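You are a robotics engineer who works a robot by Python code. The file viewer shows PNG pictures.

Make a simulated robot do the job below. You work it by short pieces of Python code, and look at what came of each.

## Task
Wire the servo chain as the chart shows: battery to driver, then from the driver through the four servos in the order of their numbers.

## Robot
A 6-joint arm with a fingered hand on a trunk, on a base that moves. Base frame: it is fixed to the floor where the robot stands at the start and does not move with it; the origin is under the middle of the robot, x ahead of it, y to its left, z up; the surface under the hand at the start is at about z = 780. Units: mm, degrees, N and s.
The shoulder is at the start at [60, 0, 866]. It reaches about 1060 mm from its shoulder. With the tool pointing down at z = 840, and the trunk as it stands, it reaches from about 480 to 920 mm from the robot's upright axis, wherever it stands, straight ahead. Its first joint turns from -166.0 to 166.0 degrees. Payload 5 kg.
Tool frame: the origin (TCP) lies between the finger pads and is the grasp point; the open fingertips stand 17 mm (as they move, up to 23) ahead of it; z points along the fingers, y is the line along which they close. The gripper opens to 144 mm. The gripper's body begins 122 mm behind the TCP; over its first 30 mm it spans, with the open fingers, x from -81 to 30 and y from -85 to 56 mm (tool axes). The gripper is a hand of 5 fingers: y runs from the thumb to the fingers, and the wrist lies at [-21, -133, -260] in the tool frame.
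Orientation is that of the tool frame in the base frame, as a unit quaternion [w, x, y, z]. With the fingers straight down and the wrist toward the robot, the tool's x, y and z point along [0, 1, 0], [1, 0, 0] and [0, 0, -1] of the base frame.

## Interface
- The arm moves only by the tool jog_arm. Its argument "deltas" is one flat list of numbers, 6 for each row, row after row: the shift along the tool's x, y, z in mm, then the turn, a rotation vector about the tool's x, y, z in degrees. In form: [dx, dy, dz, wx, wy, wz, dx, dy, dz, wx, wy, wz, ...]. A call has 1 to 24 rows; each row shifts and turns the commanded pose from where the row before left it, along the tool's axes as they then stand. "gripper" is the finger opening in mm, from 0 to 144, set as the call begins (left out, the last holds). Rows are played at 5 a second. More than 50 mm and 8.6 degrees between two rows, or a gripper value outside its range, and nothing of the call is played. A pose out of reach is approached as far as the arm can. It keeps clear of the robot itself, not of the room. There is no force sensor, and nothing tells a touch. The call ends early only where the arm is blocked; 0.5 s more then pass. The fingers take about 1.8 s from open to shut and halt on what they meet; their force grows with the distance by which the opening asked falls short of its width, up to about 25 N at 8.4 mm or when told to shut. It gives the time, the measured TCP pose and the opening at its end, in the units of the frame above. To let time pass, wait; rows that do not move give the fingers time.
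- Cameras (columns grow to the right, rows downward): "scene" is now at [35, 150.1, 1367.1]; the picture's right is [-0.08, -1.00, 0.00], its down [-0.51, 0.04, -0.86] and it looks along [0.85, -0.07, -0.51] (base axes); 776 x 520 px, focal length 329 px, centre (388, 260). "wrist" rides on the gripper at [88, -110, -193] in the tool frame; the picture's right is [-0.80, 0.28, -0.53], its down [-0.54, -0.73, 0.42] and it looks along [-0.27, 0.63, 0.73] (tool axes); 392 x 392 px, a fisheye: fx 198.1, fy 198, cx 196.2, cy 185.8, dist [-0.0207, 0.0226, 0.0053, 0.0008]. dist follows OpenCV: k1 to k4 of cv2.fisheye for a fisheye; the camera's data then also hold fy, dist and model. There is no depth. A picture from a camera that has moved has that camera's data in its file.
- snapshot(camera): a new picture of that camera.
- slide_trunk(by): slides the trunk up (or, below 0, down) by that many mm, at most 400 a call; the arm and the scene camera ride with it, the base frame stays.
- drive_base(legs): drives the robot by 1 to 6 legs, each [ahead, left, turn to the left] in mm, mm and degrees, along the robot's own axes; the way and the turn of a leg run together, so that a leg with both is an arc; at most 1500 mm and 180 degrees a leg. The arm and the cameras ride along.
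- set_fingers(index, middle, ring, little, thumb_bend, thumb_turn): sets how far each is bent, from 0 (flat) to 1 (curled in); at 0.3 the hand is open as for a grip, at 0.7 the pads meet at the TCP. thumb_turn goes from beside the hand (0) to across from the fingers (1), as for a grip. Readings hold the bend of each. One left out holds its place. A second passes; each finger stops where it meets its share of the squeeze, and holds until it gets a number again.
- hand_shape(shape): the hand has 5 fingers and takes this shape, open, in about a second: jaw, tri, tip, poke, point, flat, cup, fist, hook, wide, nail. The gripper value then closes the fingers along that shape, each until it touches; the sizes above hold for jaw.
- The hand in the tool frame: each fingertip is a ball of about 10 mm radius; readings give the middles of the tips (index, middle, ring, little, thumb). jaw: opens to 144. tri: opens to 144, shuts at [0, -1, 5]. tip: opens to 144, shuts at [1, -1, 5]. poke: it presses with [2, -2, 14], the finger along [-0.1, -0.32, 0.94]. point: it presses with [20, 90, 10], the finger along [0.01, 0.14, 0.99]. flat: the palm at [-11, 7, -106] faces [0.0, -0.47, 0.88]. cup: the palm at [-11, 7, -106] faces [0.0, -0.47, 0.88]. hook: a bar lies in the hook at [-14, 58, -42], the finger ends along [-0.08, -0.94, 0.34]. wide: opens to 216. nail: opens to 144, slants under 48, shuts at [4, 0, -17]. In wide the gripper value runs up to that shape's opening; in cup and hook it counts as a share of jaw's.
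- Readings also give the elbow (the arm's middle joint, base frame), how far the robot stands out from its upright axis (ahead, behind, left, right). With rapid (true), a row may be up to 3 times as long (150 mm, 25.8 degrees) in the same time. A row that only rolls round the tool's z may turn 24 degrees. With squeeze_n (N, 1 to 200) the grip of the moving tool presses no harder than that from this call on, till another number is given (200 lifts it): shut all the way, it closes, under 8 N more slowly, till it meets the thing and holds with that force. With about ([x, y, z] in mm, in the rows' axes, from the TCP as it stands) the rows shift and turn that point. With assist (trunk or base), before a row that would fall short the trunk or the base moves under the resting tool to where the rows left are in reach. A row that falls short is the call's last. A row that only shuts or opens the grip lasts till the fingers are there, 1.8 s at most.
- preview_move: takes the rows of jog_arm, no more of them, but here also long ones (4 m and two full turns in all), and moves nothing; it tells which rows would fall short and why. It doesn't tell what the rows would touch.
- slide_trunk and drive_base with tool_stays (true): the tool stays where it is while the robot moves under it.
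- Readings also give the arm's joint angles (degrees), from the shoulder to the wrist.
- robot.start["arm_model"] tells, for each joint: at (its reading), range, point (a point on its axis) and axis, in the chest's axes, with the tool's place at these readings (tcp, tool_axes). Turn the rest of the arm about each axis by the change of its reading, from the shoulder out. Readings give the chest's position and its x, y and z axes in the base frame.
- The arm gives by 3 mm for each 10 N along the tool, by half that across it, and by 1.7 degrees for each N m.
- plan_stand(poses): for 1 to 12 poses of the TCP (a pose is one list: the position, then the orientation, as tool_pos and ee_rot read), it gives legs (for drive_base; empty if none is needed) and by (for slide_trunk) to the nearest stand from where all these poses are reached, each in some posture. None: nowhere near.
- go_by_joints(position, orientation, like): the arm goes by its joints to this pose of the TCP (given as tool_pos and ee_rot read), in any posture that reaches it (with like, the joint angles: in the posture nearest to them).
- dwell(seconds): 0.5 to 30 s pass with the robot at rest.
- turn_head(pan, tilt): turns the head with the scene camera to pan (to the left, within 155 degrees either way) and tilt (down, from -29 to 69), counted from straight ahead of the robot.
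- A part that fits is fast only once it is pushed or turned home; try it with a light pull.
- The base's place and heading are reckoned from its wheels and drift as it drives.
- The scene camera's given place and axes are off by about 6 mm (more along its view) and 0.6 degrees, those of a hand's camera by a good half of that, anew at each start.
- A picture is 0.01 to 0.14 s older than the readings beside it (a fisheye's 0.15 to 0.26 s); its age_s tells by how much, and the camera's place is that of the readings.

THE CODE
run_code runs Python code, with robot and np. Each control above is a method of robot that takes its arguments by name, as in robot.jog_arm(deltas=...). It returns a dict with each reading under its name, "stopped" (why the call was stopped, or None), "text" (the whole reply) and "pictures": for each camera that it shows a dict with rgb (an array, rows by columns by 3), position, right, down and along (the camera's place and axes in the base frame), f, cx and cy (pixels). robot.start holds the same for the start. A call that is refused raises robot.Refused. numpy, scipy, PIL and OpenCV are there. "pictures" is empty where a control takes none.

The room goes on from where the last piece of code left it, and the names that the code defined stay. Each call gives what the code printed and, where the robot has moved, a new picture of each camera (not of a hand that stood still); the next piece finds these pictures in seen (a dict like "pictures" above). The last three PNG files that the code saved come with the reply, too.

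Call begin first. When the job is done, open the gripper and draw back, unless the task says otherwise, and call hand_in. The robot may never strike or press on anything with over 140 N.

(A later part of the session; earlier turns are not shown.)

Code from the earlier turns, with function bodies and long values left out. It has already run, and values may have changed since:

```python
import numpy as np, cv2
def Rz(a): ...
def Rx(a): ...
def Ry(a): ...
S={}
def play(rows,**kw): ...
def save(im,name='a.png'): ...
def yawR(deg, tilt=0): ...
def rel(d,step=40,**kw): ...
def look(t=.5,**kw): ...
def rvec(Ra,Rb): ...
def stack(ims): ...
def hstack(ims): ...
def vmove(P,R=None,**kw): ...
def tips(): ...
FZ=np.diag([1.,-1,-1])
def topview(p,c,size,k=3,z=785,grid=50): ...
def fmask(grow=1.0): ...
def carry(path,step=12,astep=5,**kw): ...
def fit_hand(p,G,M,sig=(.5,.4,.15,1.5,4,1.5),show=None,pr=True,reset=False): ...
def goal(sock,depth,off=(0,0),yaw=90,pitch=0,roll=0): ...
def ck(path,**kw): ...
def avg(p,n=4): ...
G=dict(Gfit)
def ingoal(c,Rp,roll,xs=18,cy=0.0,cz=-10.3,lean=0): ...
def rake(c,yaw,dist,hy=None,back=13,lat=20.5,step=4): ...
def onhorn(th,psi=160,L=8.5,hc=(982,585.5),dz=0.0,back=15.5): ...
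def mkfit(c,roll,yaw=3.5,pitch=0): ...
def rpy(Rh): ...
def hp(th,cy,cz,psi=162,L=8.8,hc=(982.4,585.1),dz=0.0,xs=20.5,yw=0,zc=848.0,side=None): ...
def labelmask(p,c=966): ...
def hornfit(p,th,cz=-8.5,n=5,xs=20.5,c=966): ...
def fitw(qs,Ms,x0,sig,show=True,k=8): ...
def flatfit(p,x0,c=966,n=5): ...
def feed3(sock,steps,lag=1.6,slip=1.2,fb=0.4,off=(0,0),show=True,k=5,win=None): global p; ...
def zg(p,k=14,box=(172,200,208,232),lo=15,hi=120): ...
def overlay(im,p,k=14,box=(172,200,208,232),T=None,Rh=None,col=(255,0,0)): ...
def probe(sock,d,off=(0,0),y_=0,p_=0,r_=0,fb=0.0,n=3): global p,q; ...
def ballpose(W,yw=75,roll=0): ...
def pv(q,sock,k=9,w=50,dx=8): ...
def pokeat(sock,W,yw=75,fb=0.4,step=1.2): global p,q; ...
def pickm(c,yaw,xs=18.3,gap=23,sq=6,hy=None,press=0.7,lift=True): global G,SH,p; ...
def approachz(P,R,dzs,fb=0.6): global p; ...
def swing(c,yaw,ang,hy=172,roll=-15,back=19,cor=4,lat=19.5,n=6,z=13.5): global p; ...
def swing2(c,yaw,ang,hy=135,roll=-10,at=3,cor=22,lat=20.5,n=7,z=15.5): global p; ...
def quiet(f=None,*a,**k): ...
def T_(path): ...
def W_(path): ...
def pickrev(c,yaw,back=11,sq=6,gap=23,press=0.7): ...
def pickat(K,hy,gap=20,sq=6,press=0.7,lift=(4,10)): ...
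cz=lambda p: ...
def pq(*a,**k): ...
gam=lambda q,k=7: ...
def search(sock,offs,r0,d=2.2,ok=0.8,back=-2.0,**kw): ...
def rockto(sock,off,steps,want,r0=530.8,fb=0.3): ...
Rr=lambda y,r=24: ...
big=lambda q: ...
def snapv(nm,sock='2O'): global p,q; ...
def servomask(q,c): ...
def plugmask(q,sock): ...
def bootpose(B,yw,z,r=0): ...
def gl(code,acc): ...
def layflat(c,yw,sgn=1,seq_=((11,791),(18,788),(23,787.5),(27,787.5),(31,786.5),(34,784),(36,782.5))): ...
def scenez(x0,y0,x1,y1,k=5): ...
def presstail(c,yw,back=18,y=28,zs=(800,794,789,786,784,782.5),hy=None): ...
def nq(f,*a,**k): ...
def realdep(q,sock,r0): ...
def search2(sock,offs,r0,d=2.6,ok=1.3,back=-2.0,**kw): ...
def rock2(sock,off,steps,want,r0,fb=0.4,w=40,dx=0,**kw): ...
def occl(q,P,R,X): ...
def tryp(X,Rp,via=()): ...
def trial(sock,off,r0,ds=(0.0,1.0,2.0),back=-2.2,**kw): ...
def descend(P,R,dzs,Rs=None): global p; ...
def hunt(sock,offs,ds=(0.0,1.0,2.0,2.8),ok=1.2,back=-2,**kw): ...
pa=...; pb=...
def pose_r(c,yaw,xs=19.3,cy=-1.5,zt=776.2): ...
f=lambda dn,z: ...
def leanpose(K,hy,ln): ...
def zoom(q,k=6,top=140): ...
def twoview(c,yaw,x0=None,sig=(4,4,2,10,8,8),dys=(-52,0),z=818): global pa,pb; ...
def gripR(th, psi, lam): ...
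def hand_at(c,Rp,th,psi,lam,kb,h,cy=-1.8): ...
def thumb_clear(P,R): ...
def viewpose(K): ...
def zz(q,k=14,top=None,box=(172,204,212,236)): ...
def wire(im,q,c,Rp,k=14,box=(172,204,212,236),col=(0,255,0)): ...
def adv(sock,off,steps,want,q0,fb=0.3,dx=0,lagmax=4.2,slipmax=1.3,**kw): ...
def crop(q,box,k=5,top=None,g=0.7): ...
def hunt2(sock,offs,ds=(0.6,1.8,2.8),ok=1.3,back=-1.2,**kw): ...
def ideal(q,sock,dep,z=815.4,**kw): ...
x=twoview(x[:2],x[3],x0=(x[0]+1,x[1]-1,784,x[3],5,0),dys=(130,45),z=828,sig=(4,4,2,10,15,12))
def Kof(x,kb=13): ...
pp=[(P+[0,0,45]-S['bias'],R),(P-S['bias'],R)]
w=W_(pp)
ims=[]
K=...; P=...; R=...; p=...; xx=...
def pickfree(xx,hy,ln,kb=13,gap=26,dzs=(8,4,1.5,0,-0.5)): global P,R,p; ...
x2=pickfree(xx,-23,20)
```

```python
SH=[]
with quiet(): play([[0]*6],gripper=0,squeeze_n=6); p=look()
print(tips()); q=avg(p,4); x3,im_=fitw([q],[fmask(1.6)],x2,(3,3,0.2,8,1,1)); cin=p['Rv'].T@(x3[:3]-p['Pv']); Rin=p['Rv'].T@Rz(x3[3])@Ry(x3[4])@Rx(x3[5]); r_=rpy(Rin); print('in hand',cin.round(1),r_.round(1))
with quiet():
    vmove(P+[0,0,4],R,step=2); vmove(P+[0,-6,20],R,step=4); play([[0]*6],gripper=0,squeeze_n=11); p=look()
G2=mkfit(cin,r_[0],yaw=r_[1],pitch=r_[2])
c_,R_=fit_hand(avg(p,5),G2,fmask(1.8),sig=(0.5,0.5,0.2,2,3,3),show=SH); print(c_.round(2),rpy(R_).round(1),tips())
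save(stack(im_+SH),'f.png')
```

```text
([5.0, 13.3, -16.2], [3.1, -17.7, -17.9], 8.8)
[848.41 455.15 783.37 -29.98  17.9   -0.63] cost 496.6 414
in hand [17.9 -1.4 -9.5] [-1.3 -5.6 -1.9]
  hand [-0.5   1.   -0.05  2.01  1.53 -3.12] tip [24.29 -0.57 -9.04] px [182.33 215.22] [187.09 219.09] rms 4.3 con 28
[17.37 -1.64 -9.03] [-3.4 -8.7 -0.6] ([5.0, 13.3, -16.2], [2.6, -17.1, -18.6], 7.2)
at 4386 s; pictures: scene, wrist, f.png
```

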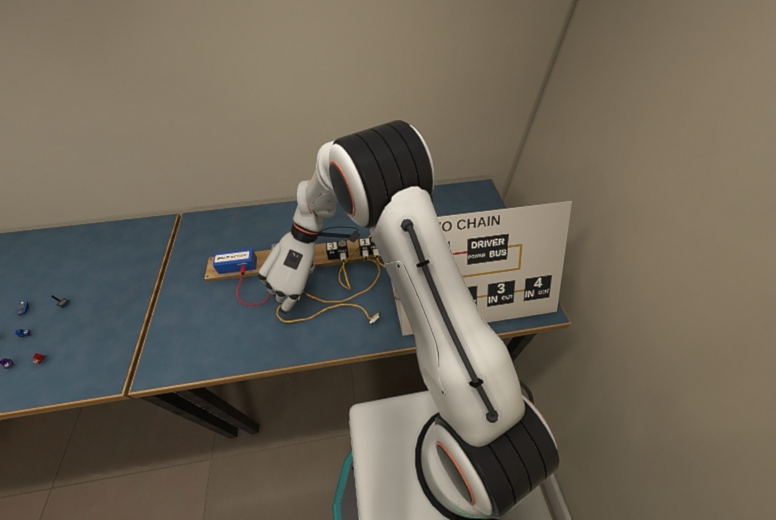

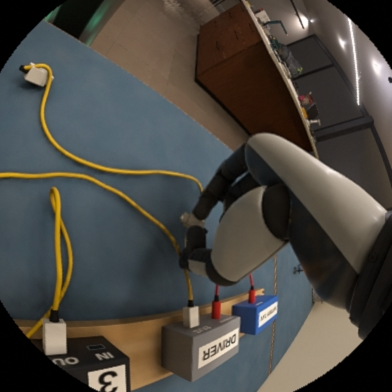

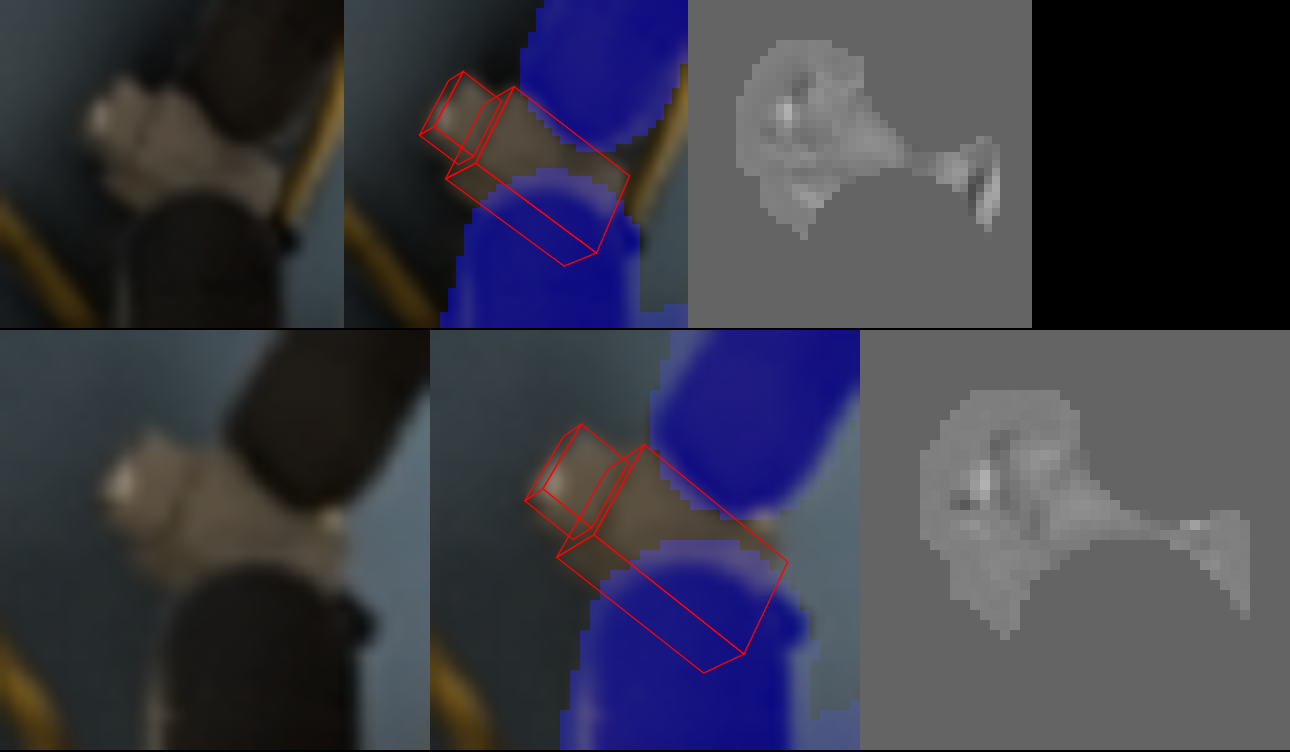

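```python
path=[leanpose((825,440,812),0,12),leanpose((800,425,812),45,4),leanpose((770,405,808),95,0),leanpose((725,390,803),140,0),leanpose((670,378,800),170,0),leanpose((630,370,797),175,0)]
pp=[(np.array(P_)-S['bias'],R_) for P_,R_ in path]
w=W_(pp); print(w); ims=[]
if w[0]:
  for P_,R_ in path:
    with quiet(): ok=carry([(P_,R_)],step=8,astep=4); p=look()
    print(np.round(P_),ok,S['r']['finger_gap']); ims.append(crop(p,(140,150,270,280),k=3))
    if not ok: break
  save(stack([hstack(ims[:3]),hstack(ims[3:])]),'a.png')
```

```text
(True, 0.0, {})
[819. 439. 805.] True 7.2
[797. 421. 804.] True 7.2
[771. 401. 800.] True 7.2
[729. 388. 795.] True 7.2
[674. 378. 792.] True 7.2
[634. 371. 789.] True 7.2
at 4404 s; pictures: scene, wrist, a.png
```

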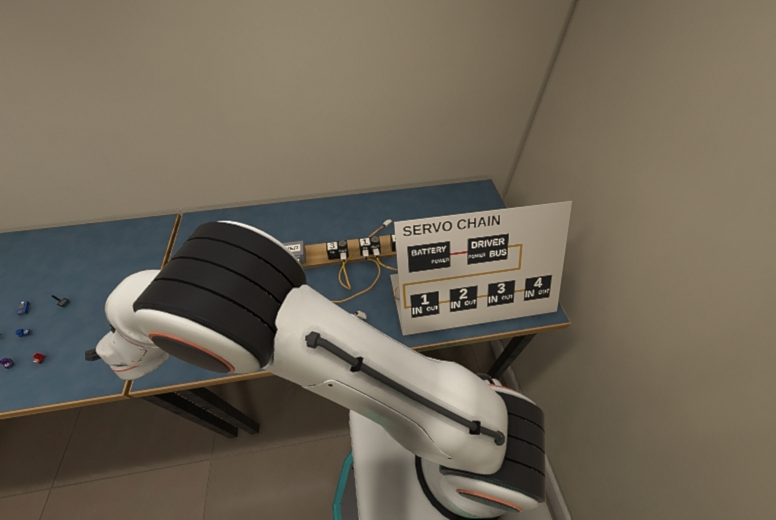

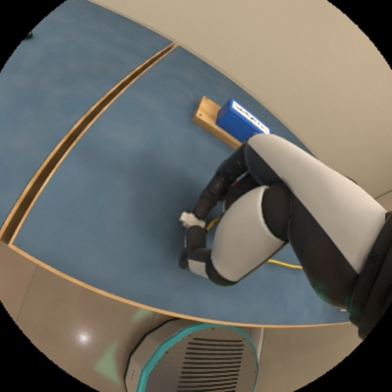

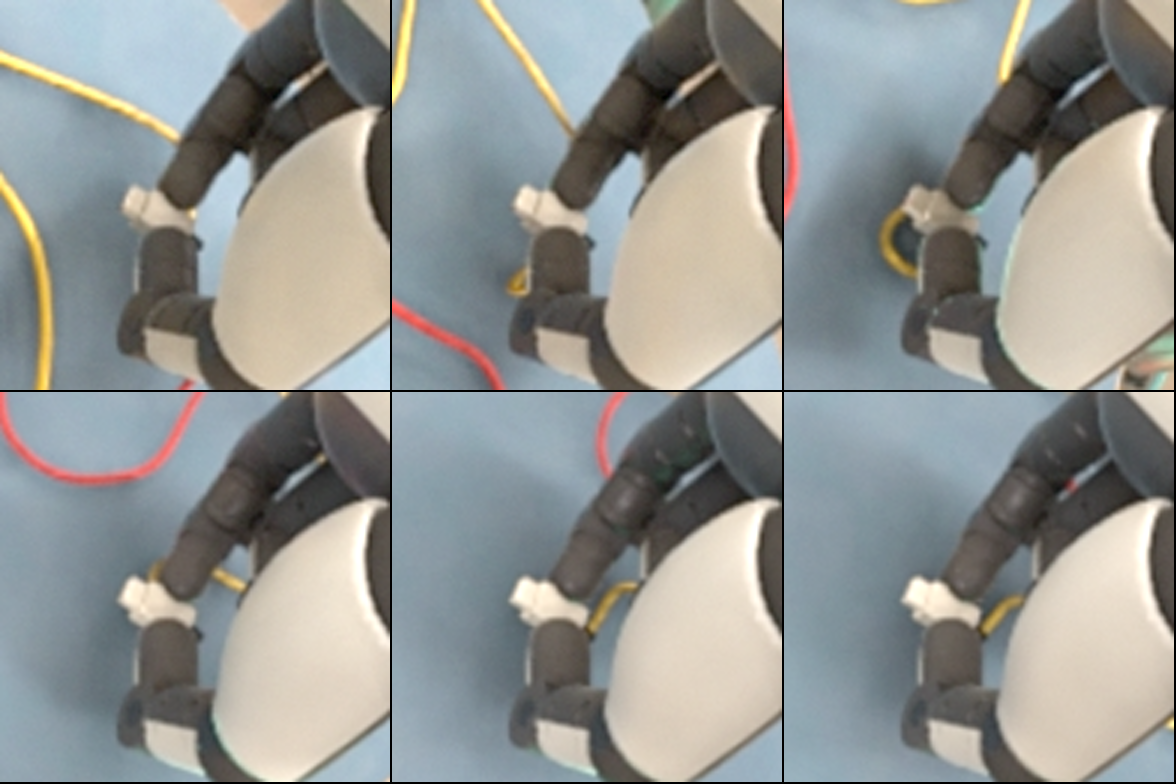

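```python
path=[leanpose((612,368,795),205,0),leanpose((585,366,795),228,0),leanpose((560,366,795),235,0),leanpose((560,366,792),195,0)]
ims=[]
for P_,R_ in path:
    w=W_([(np.array(P_)-S['bias'],R_)])
    if not w[0]: print('skip',w); continue
    with quiet(): ok=carry([(P_,R_)],step=6,astep=4); p=look()
    print(np.round(P_),ok,S['r']['finger_gap']); ims.append(crop(p,(160,170,260,270),k=4))
    if not ok: break
save(hstack(ims),'a.png'); print(p['Pv'].round(1),p['nf'])
```

```text
[615. 371. 787.] True 7.4
[587. 370. 787.] True 7.4
skip (False, 0.0, {})
[564. 368. 784.] True 7.4
[564.1 373.  783.3] 0
at 4412 s; pictures: scene, wrist, a.png
```

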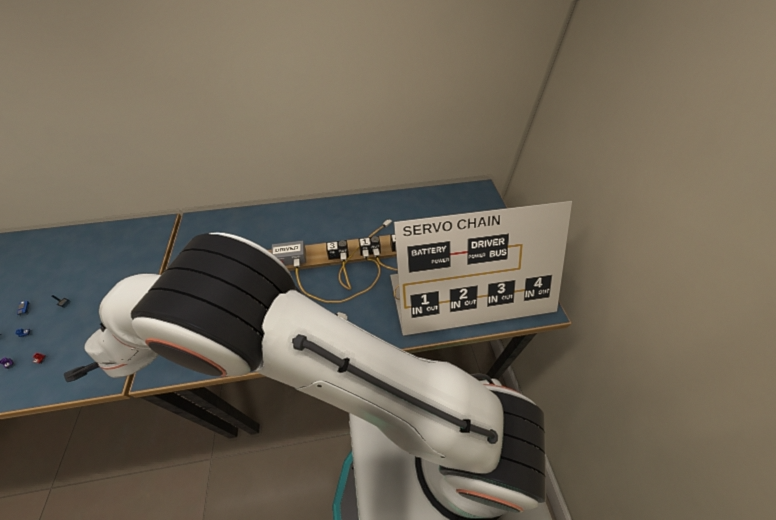

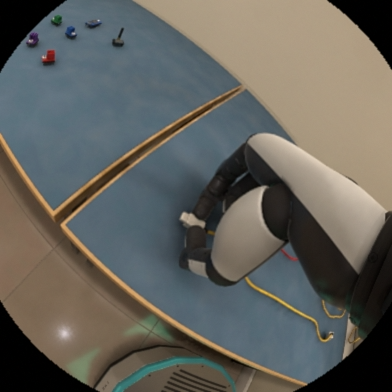

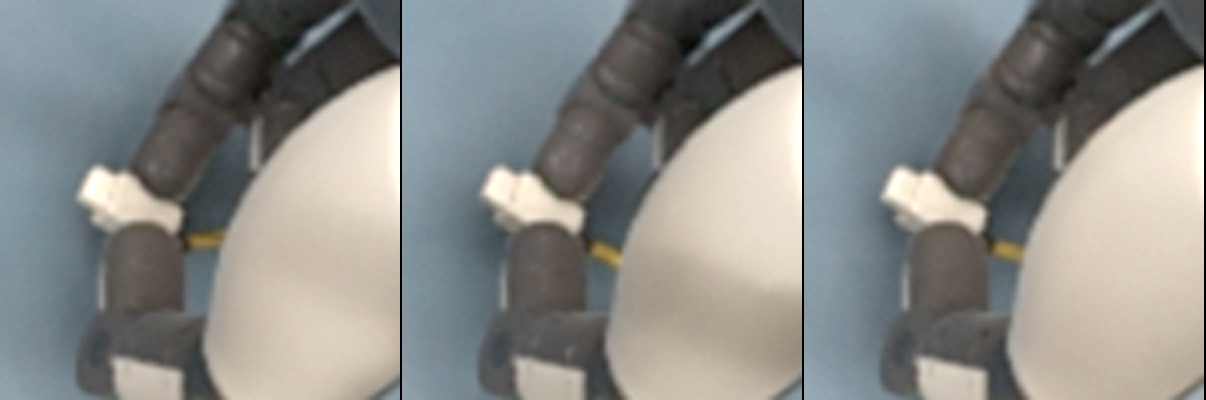

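```python
P,R=leanpose((560,366,784.0),195,0)
with quiet():
    vmove(P,R,step=2); p=look(); print(p['Pv']-P)
    play([[0]*6],gripper=15,squeeze_n=5); play([[0]*6],gripper=36,squeeze_n=200)
    vmove(P+[0,0,14],R,step=3); vmove(P+[0,0,40],R,step=8); p=look()
c0=P+R@np.array([17.4,-1.6,-8])+[0,4,0]
x=twoview(c0[:2],187,dys=(-55,0),z=822)
```

```text
[561.19 369.76 784.51 207.77 -30.63 -60.96] cost 3731.2 749
[563.96 371.79 785.26 218.3  -39.25 -70.6 ] cost 3490.6 701
at 4426 s; pictures: scene, wrist, f.png
```

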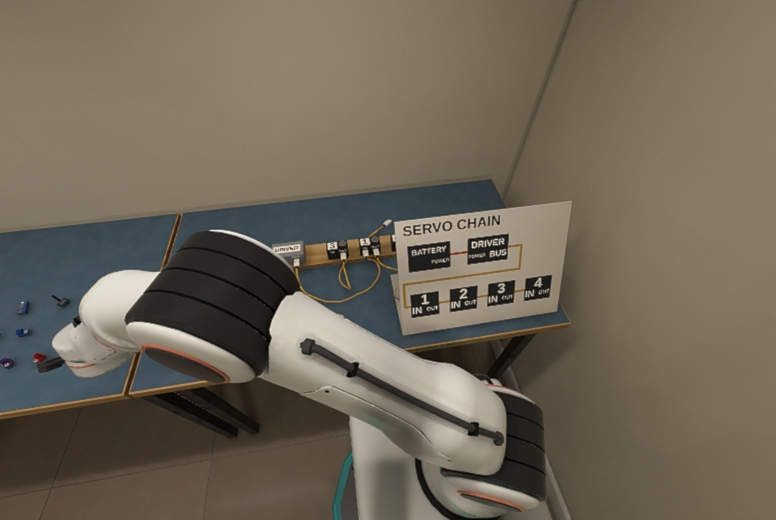

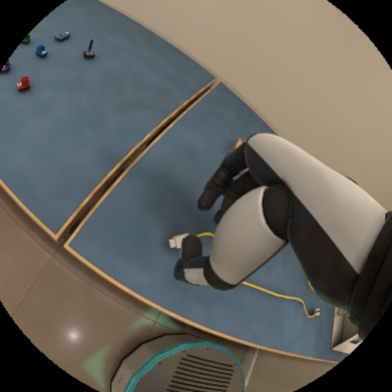

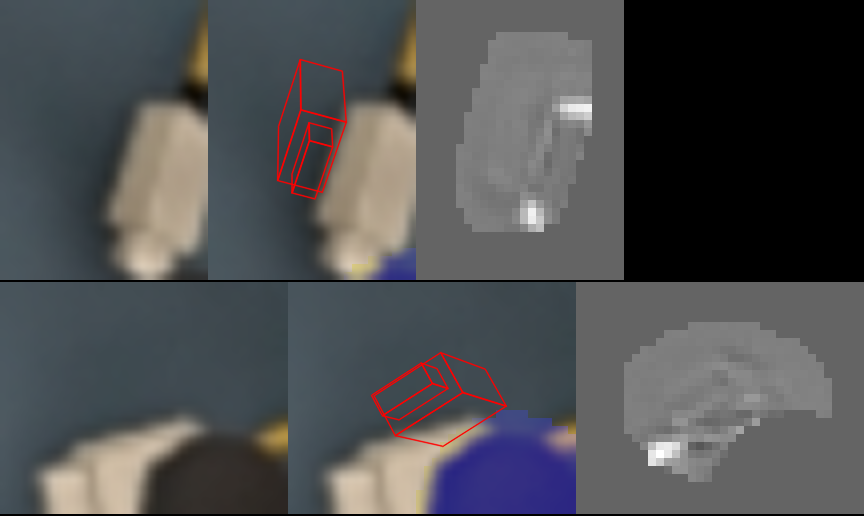

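```python
save(hstack([topview(pb,(570,365),(100,100),k=6,z=785,grid=10),topview(pa,(570,365),(100,100),k=6,z=785,grid=10)]),'a.png')
```

```text
at 4426 s; pictures: a.png
```

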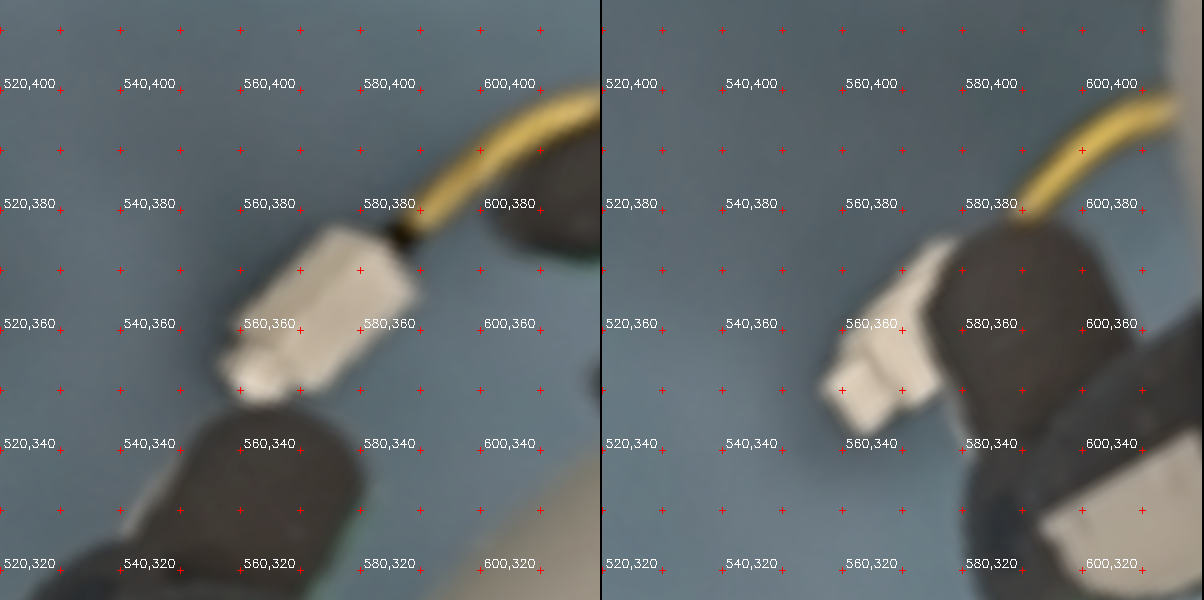

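```python
x=twoview((566,356),228,dys=(-65,-10),z=822)
a=np.radians(x[3]); K=np.array([x[0],x[1],783.1])-13.5*np.array([np.cos(a),np.sin(a),0])
for hy in (x[3]-8,x[3]-4,x[3]-1.5,x[3]):
    P,R=leanpose(K,hy,0); pp=[(P+[0,0,30]-S['bias'],R),(P+[0,0,-2]-S['bias'],R)]; print(round(hy,1),W_(pp),ck(pp)[1][0])
```

```text
[565.64 353.42 783.19 225.57   9.9  -18.77] cost 1056.0 1168
[565.63 353.42 783.18 225.53   9.98 -18.8 ] cost 1049.6 1168
217.5 (True, 0.0, {}) [577. 368. 801.] q [-60.  40. 101. -75.  16.  84.] err 0.0 jump 6
221.5 (True, 0.0, {}) [577. 369. 801.] q [-59.  39. 101. -74.  13.  81.] err 0.0 jump 5
224.0 (True, 0.0, {}) [577. 369. 801.] q [-58.  39. 101. -72.  11.  78.] err 0.0 jump 7
225.5 (True, 0.0, {}) [577. 369. 801.] q [-58.  39. 101. -70.   9.  76.] err 0.0 jump 9
at 4431 s; pictures: scene, wrist, f.png
```

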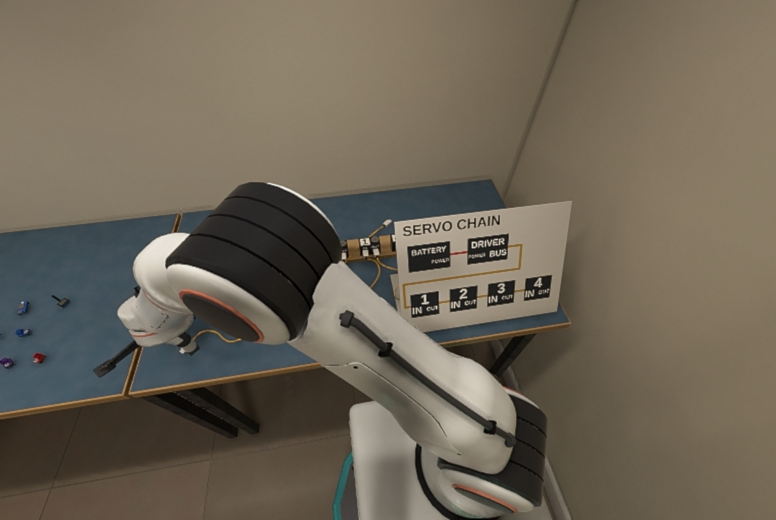

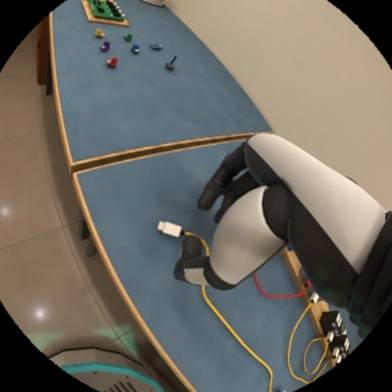

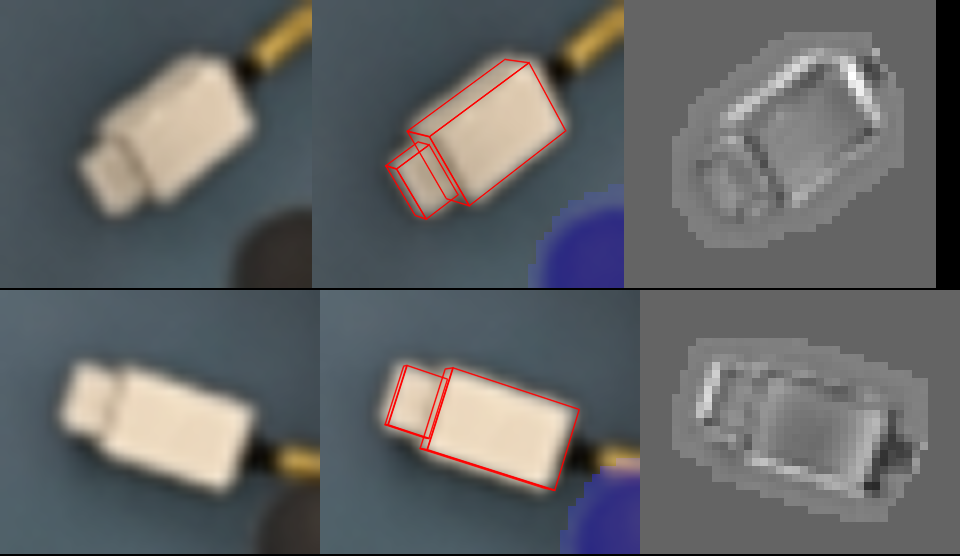

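```python
xx=x.copy(); xx[2]=785.0; xx[4]=9; xx[5]=-19
def posek(xx,hy,ln,kb,cy,h):
    R=Rz(hy)@Ry(ln)@FZ.T; return Kof(xx,kb)-R@np.array([3.7,cy,-h]),R
hy=222.5
P,R=posek(xx,hy,10,15.5,-0.6,12); print(P,W_([(P+[0,0,40]-S['bias'],R),(P-S['bias'],R)]))
with quiet():
    vmove(P+[0,0,40],R,step=6,astep=2,gripper=26,squeeze_n=200); p=look(); S['bias']=p['Pv']-S['cmd'][0]
    qa=avg(p,5)
    vmove(P+[0,0,16],R,step=5); p=look(); S['bias']=p['Pv']-S['cmd'][0]
q=avg(p,6); x1,im_=fitw([q],[fmask(2)],xx,(3,3,0.1,3,5,5)); x1,im_=fitw([q],[fmask(2)],x1,(3,3,0.1,3,5,5)); xa,ima=fitw([qa],[fmask(2)],x1,(3,3,0.1,3,5,5)); save(stack(im_+ima),'f.png'); print(p['nf'],(p['Pv']-P).round(1),rvec(p['Rv'],R).round(1))
```

```text
[580.16971008 368.65838593 776.24953943] (True, 0.0, {})
[565.14 352.16 785.02 226.12   8.42 -20.25] cost 127.6 593
[565.14 352.16 785.02 226.11   8.42 -20.23] cost 127.3 593
[565.46 351.93 785.03 225.45   8.39 -19.19] cost 128.3 615
0 [ 0.8 -0.3 15.8] [-0.1  0.3 -1.6]
at 4436 s; pictures: scene, wrist, f.png
```

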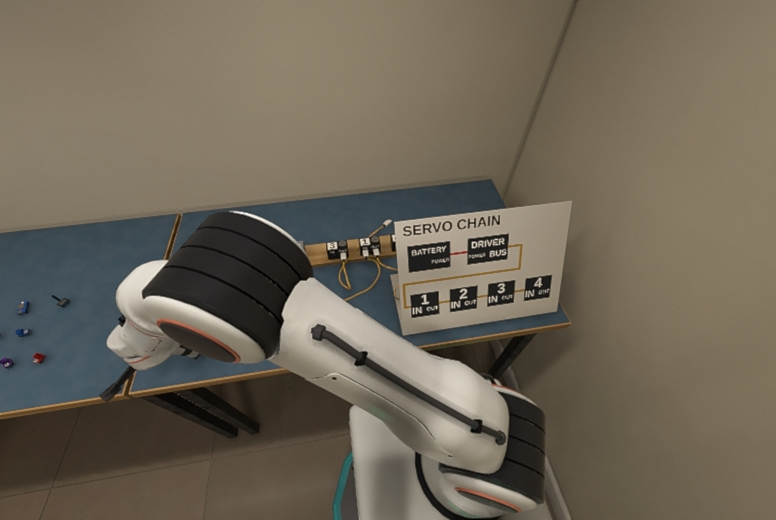

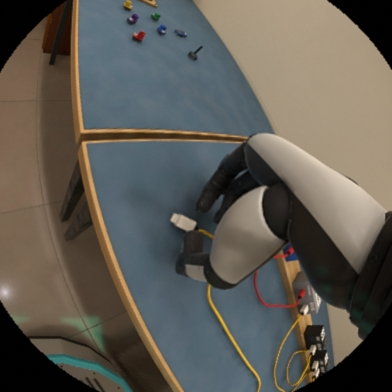

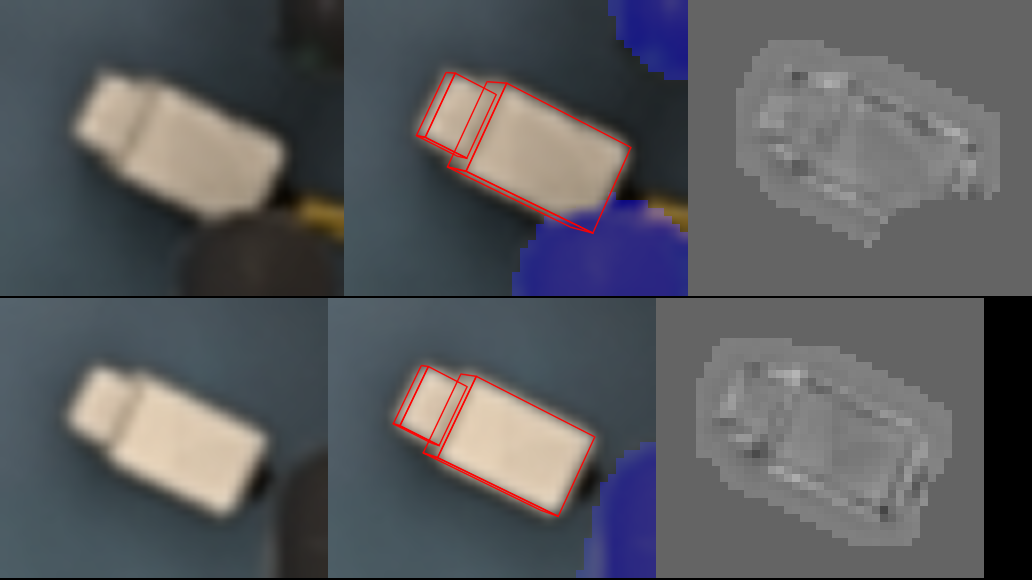

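```python
xx=x1.copy(); xx[2]=785.1
P,R=posek(xx,227.5,11,15.5,-0.8,12); w=W_([(P+[0,0,10]-S['bias'],R),(P-S['bias'],R)]); print(P,w)
if w[0]:
    for dz in (10,5,2,0.7,-0.3):
        with quiet(): vmove(P+[0,0,dz],R,step=2.5,astep=1.5); p=look()
        e=p['Pv']-P-[0,0,dz]; q=avg(p,3)
        with quiet(): x2,im_=fitw([q],[fmask(2)],xx,(3,3,0.1,2,2,2))
        print(dz,e.round(1),tips(),'K in hand',(p['Rv'].T@(Kof(x2,15.5)-p['Pv'])).round(1),x2[3:].round(1))
        if e[2]>1.5: break
        if dz>1: 
            S['bias']=S['bias']+0.7*np.clip(e,-2,2)*np.array([1,1,0.5]); xx[:2]=x2[:2]; P,R=posek(xx,227.5,11,15.5,-0.8,12)
    save(stack(im_),'f.png')
```

```text
[579.18406452 368.11525207 776.29568185] (True, 0.0, {})
10 [ 1.7  0.8 -1. ] ([4.2, 24.6, -14.7], [2.3, -24.0, -16.7], 23.2) K in hand [ 6.6 -1.9 -3.4] [225.5   8.3 -21. ]
5 [-0.3  0.6  0.5] ([4.2, 24.6, -14.7], [2.3, -24.0, -16.7], 23.2) K in hand [ 3.9 -0.2 -6.7] [225.2   9.4 -20.7]
2 [ 0.3 -0.6  0.9] ([4.2, 24.6, -14.7], [2.3, -24.0, -16.7], 23.2) K in hand [ 4.2 -0.8 -9.6] [225.3  10.  -22.7]
0.7 [-2.   0.5 -0.9] ([3.7, 23.4, -16.2], [2.3, -24.0, -16.7], 25.6) K in hand [  5.   -2.3 -12.6] [225.5   8.6 -21.9]
-0.3 [-2.   0.8 -0.3] ([3.7, 23.4, -16.2], [2.3, -24.0, -16.7], 25.8) K in hand [  4.9  -2.5 -12.8] [225.3   8.4 -21.9]
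at 4441 s; pictures: scene, wrist, f.png
```

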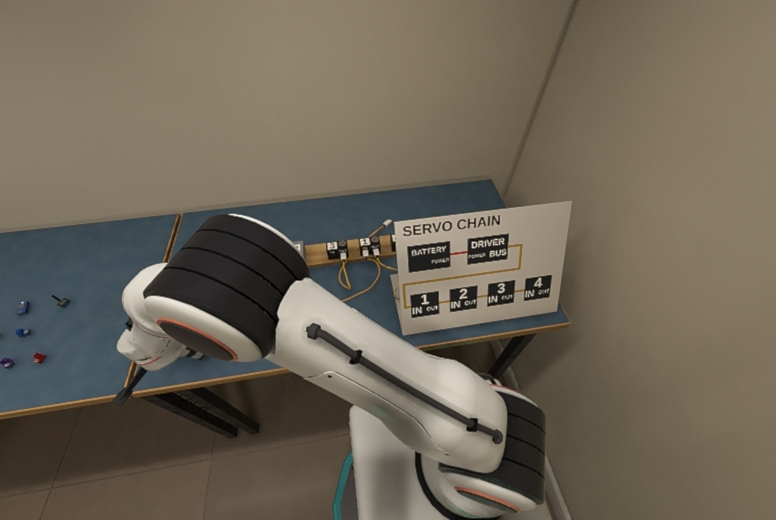

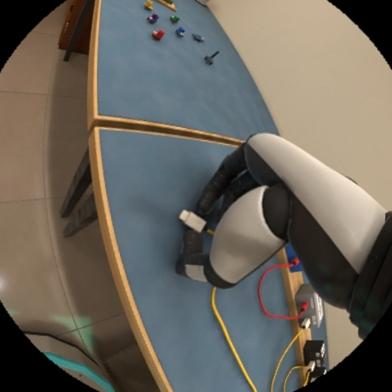

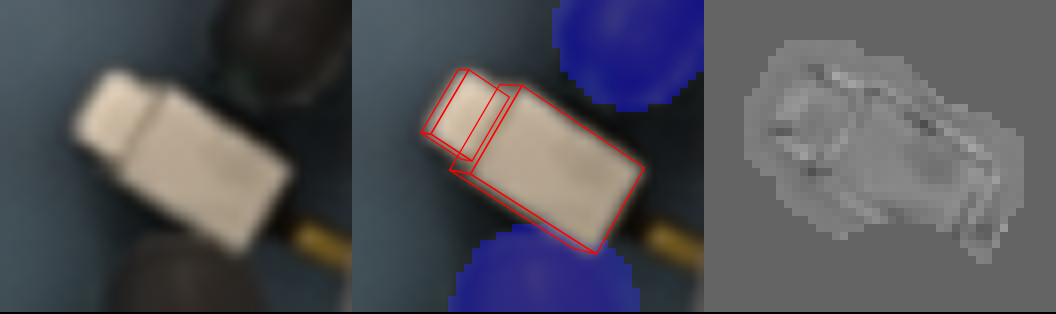

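```python
with quiet(): rel(R@np.array([0.3,-1.2,-0.3]),step=1); p=look()
q=avg(p,3)
with quiet(): x2,im_=fitw([q],[fmask(2)],xx,(3,3,0.1,2,2,2))
print('K in hand',(p['Rv'].T@(Kof(x2,15.5)-p['Pv'])).round(1))
cin=p['Rv'].T@(x2[:3]-p['Pv']); r_=rpy(p['Rv'].T@Rz(x2[3])@Ry(x2[4])@Rx(x2[5])); print(cin.round(1),r_.round(1))
SH=[]
for sq in (2,5,10):
    with quiet(): play([[0]*6],gripper=0,squeeze_n=sq); p=look()
    G2=mkfit(cin,r_[0],yaw=r_[1],pitch=r_[2])
    c_,R_=fit_hand(avg(p,4),G2,fmask(1.6),sig=(0.8,1.2,0.5,7,3,4),show=SH); c_,R_=fit_hand(avg(p,4),G2,fmask(1.6),sig=(0.8,1.2,0.5,7,3,4),pr=False); print(sq,c_.round(2),rpy(R_).round(1),tips())
save(stack(SH),'f.png')
```

```text
K in hand [  4.6  -2.1 -12.3]
[ 20.1  -2.  -13.1] [21.1 -1.5 -2.8]
  hand [ 0.22  0.07 -1.43 14.2  -3.5  -1.68] tip [ 27.21  -1.25 -13.66] px [181.95 213.07] [186.73 216.61] rms 5.6 con 137
2 [ 20.26  -1.39 -12.82] [ 6.8 -2.  -6.7] ([3.9, 15.4, -16.1], [2.3, -18.2, -18.3], 10.8)
  hand [ 1.16  0.19 -0.73 14.3  -3.59 -2.84] tip [ 28.08  -1.17 -14.46] px [181.67 212.37] [186.39 216.04] rms 5.7 con 133
5 [ 21.14  -1.44 -13.57] [ 6.6 -3.1 -7. ] ([5.1, 15.0, -15.7], [3.5, -17.4, -18.2], 9.7)
  hand [ 0.9  -0.07 -1.33 17.08 -2.22 -5.01] tip [ 27.83   0.27 -13.62] px [181.93 211.68] [186.58 215.52] rms 4.7 con 134
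10 [ 20.93  -0.36 -12.93] [ 3.6 -5.2 -6. ] ([4.5, 13.8, -16.1], [3.8, -15.8, -18.3], 9.2)
at 4447 s; pictures: scene, wrist, f.png
```

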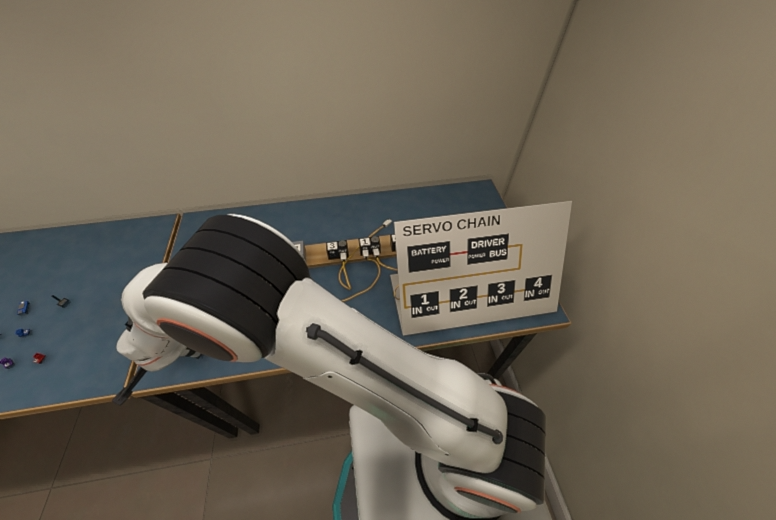

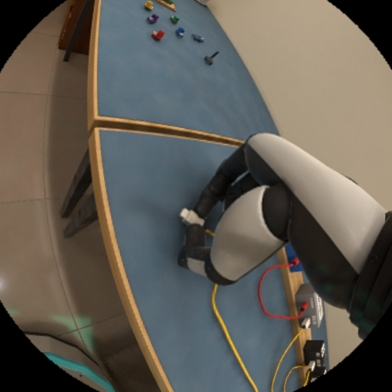

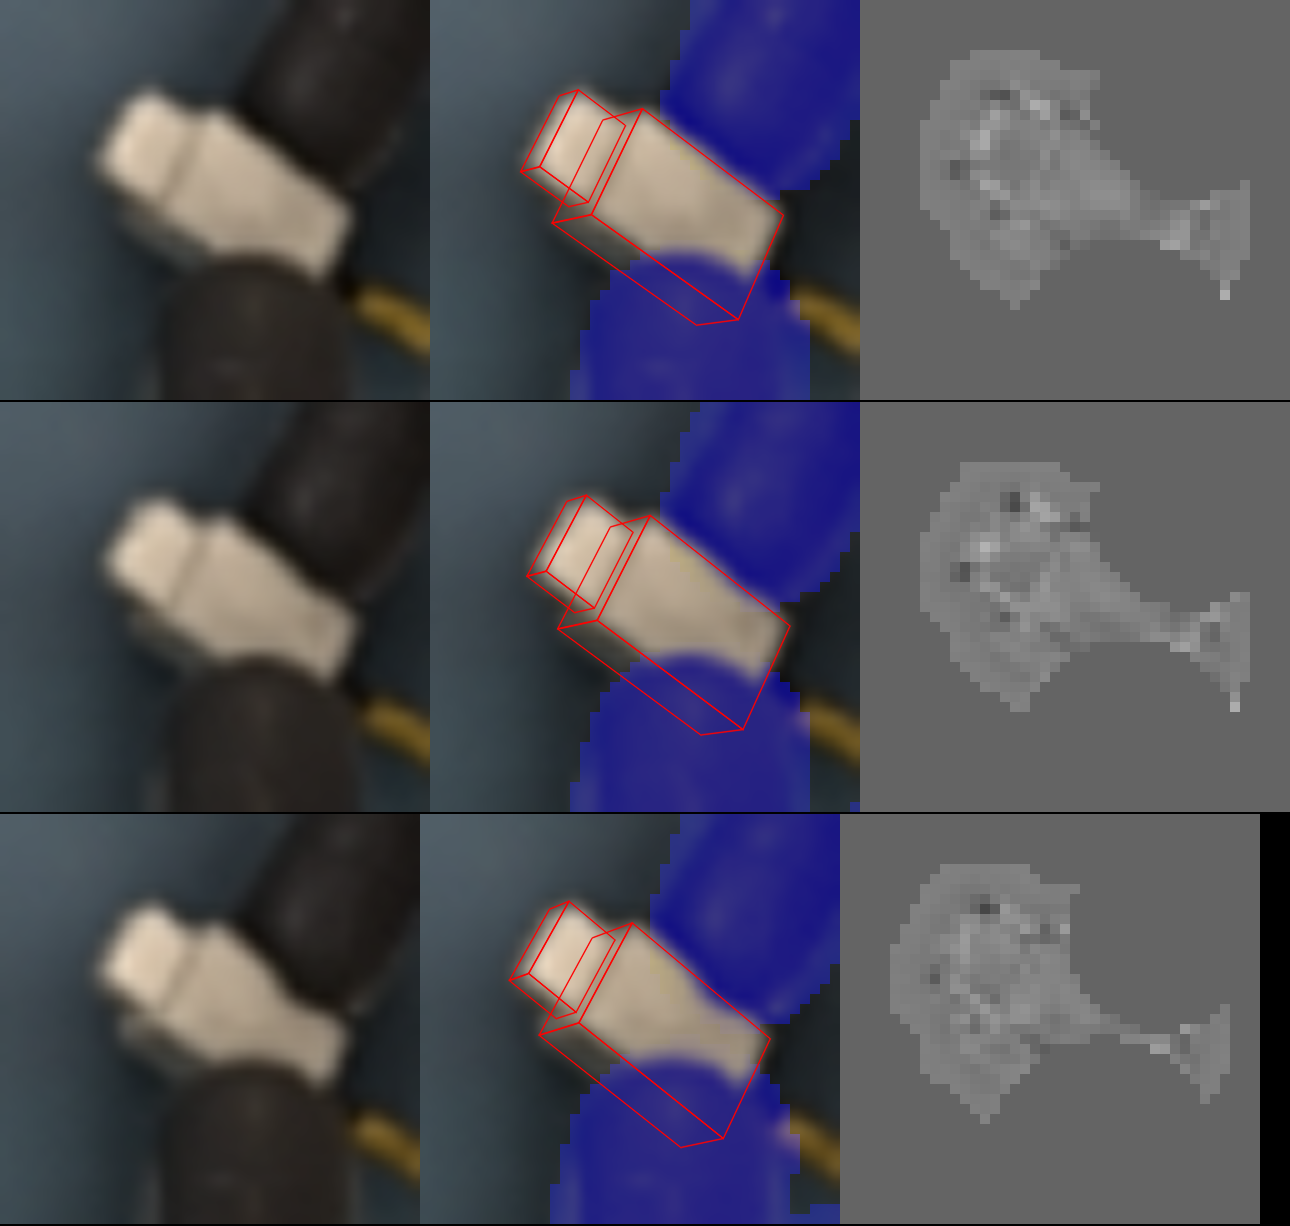

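```python
with quiet(): rel((0,0,5),step=2); rel((0,0,20),step=5); p=look()
SH=[]; G2=mkfit((20.5,0.3,-11.7),4,yaw=-5,pitch=-6); qbr=avg(p,6)
c_,R_=fit_hand(qbr,G2,fmask(1.6),sig=(0.5,0.5,0.1,3,2,3),show=SH); print(c_.round(2),rpy(R_).round(1),tips()); save(stack(SH),'f.png')
path=[leanpose((610,372,850),205,4),((700,372,980),yawR(180)),((800,368,1120),yawR(165)),((880,362,1230),yawR(155)),((860,355,1275),yawR(150)),((790,350,1260),yawR(155)),((790,350,1180),yawR(160)),((880,380,1090),yawR(140)),((965,450,980),yawR(120)),((1000,535,925),yawR(105)),((1100,568,895),yawR(97))]
pp=[(np.array(P_)-S['bias'],R_) for P_,R_ in path]
w=W_(pp); print(w); ims=[]
if w[0]:
  for P_,R_ in path:
    with quiet(): ok=carry([(P_,R_)],step=12,astep=3)
    robot.dwell(seconds=0.6)
    print(np.round(P_),ok,S['r']['finger_gap']); ims.append(scenez(230,170,430,370,k=2))
    if not ok: break
  save(stack([hstack(ims[3:7]),hstack(ims[7:])]),'a.png')
```

```text
hand [-0.17  0.93 -0.05  1.36 -0.41  1.37] tip [ 27.37  -0.63 -12.46] px [181.5  212.88] [186.19 216.57] rms 5.5 con 120
[ 20.43  -1.01 -11.65] [ 2.8 -3.5 -6.5] ([5.6, 13.8, -15.0], [2.6, -17.1, -17.5], 8.5)
(True, 0.0, {})
[614. 375. 842.] True 8.5
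[700 372 980] True 8.9
[ 800  368 1120] True 7.8
[ 880  362 1230] True 7.7
[ 860  355 1275] True 7.7
[ 790  350 1260] True 8.0
[ 790  350 1180] True 7.6
[ 880  380 1090] True 7.6
[965 450 980] True 8.3
[1000  535  925] True 7.8
[1100  568  895] True 7.8
at 4487 s; pictures: scene, wrist, f.png, a.png
```

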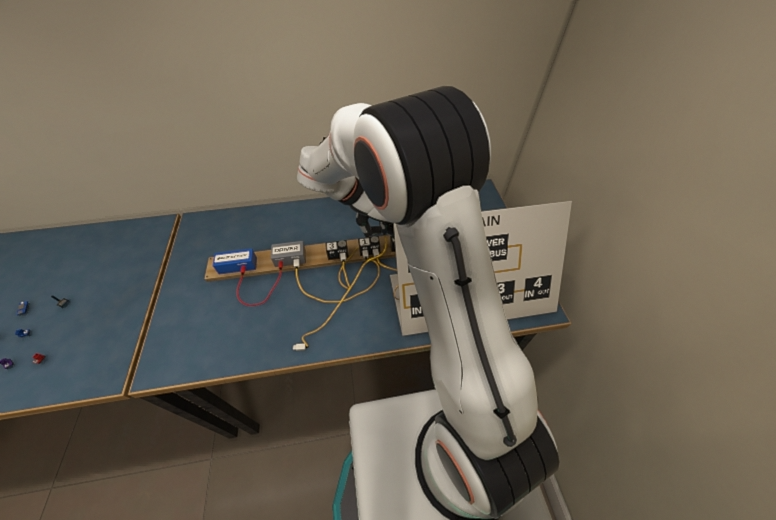

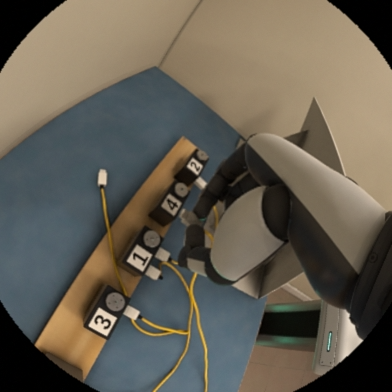

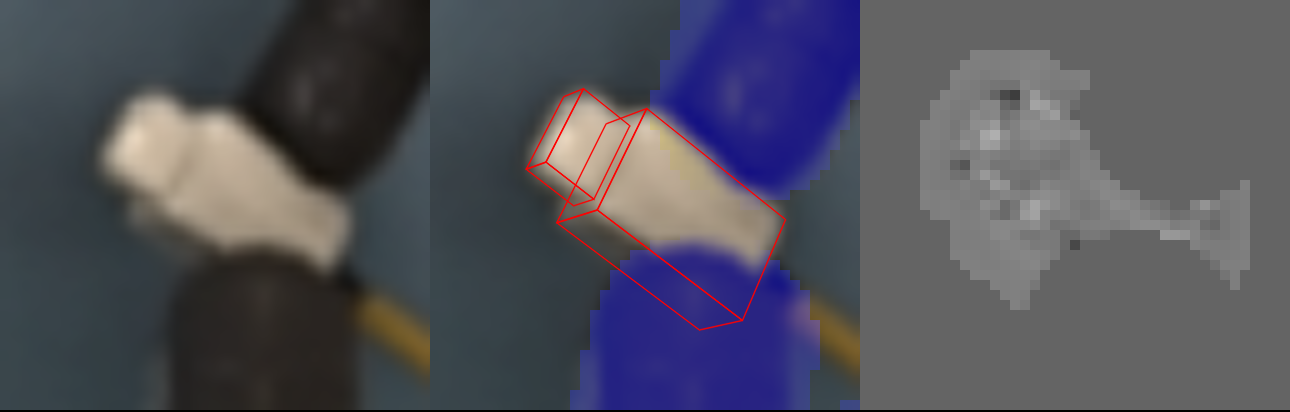

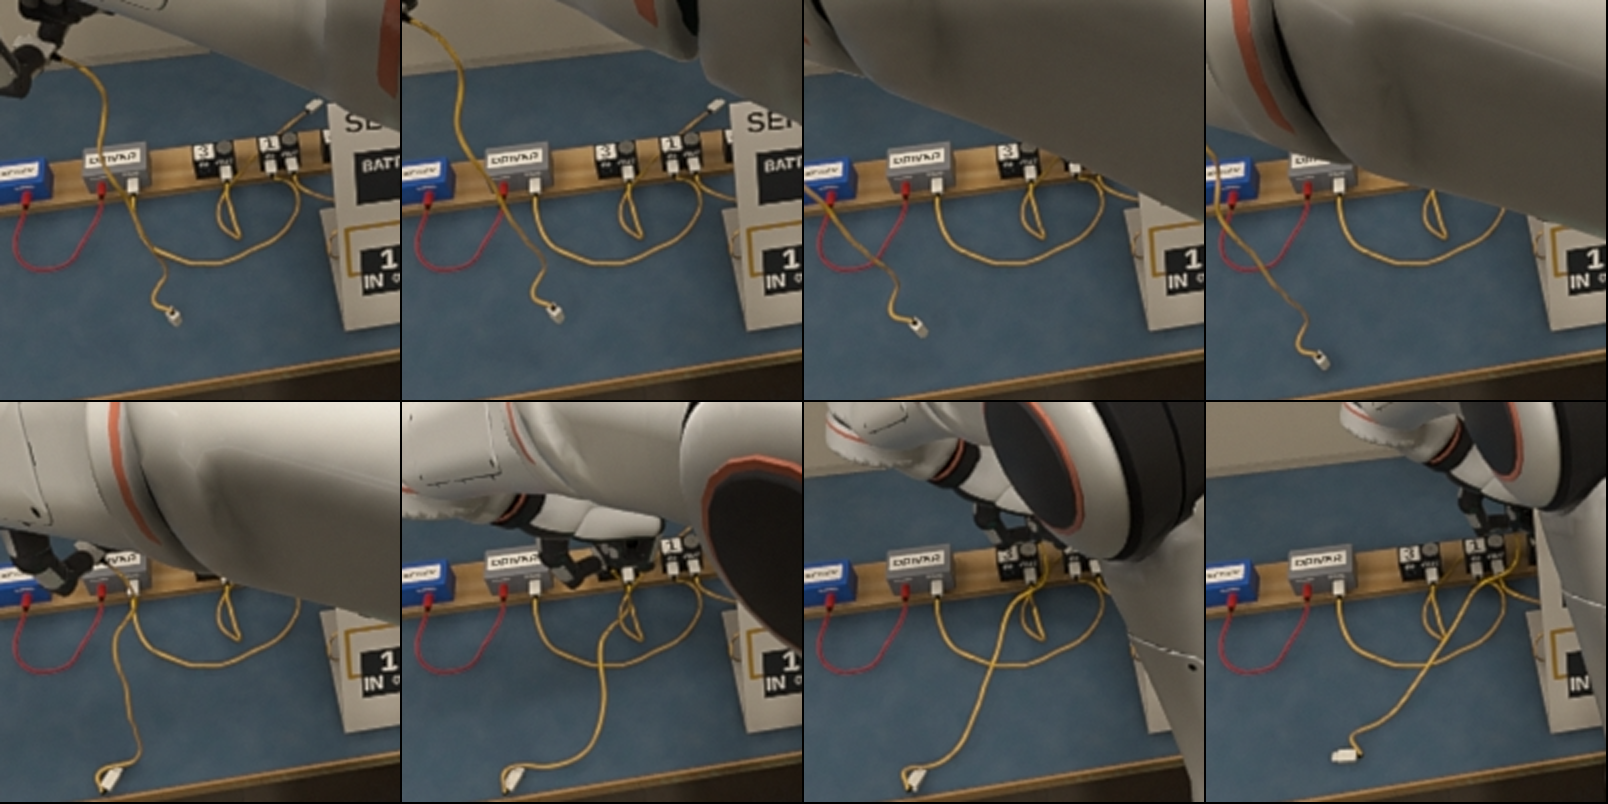

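```python
G['R']=Rx(-3)@FZ@Rz(-3.5)@Ry(-6); G['T']=np.array([27.4,-0.6,-12.4])
P,R=goal('4I',-3)
path=[((1135,560,870),R),(P+[0,0,42],R)]
with quiet(): ok=carry(path,step=8,astep=3); p=look()
S['bias']=p['Pv']-S['cmd'][0]; print(ok,p['Pv'].round(1),p['nf'])
SH=[]; q=avg(p,8); G2=mkfit((20.4,-1.0,-11.4),3,yaw=-3.5,pitch=-6)
c_,R_=fit_hand(q,G2,fmask(1.8),sig=(0.4,0.5,0.3,3,3,2.5),show=SH); print(c_.round(2),rpy(R_).round(1),tips())
save(stack(SH),'f.png'); save(hstack([zz(qbr,top=200),zz(q,top=100)]),'a.png')
```

```text
True [1144.5  525.5  849.1] 4
  hand [  2.2    0.41  -0.38  -1.5  -14.69   4.19] tip [ 28.32  -2.95 -17.46] px [182.26 212.71] [186.21 216.28] rms 5.0 con 33
[ 21.77  -2.69 -15.  ] [  5.4   0.2 -20.6] ([5.1, 12.4, -16.0], [4.3, -15.8, -17.9], 7.8)
at 4490 s; pictures: scene, wrist, f.png, a.png
```

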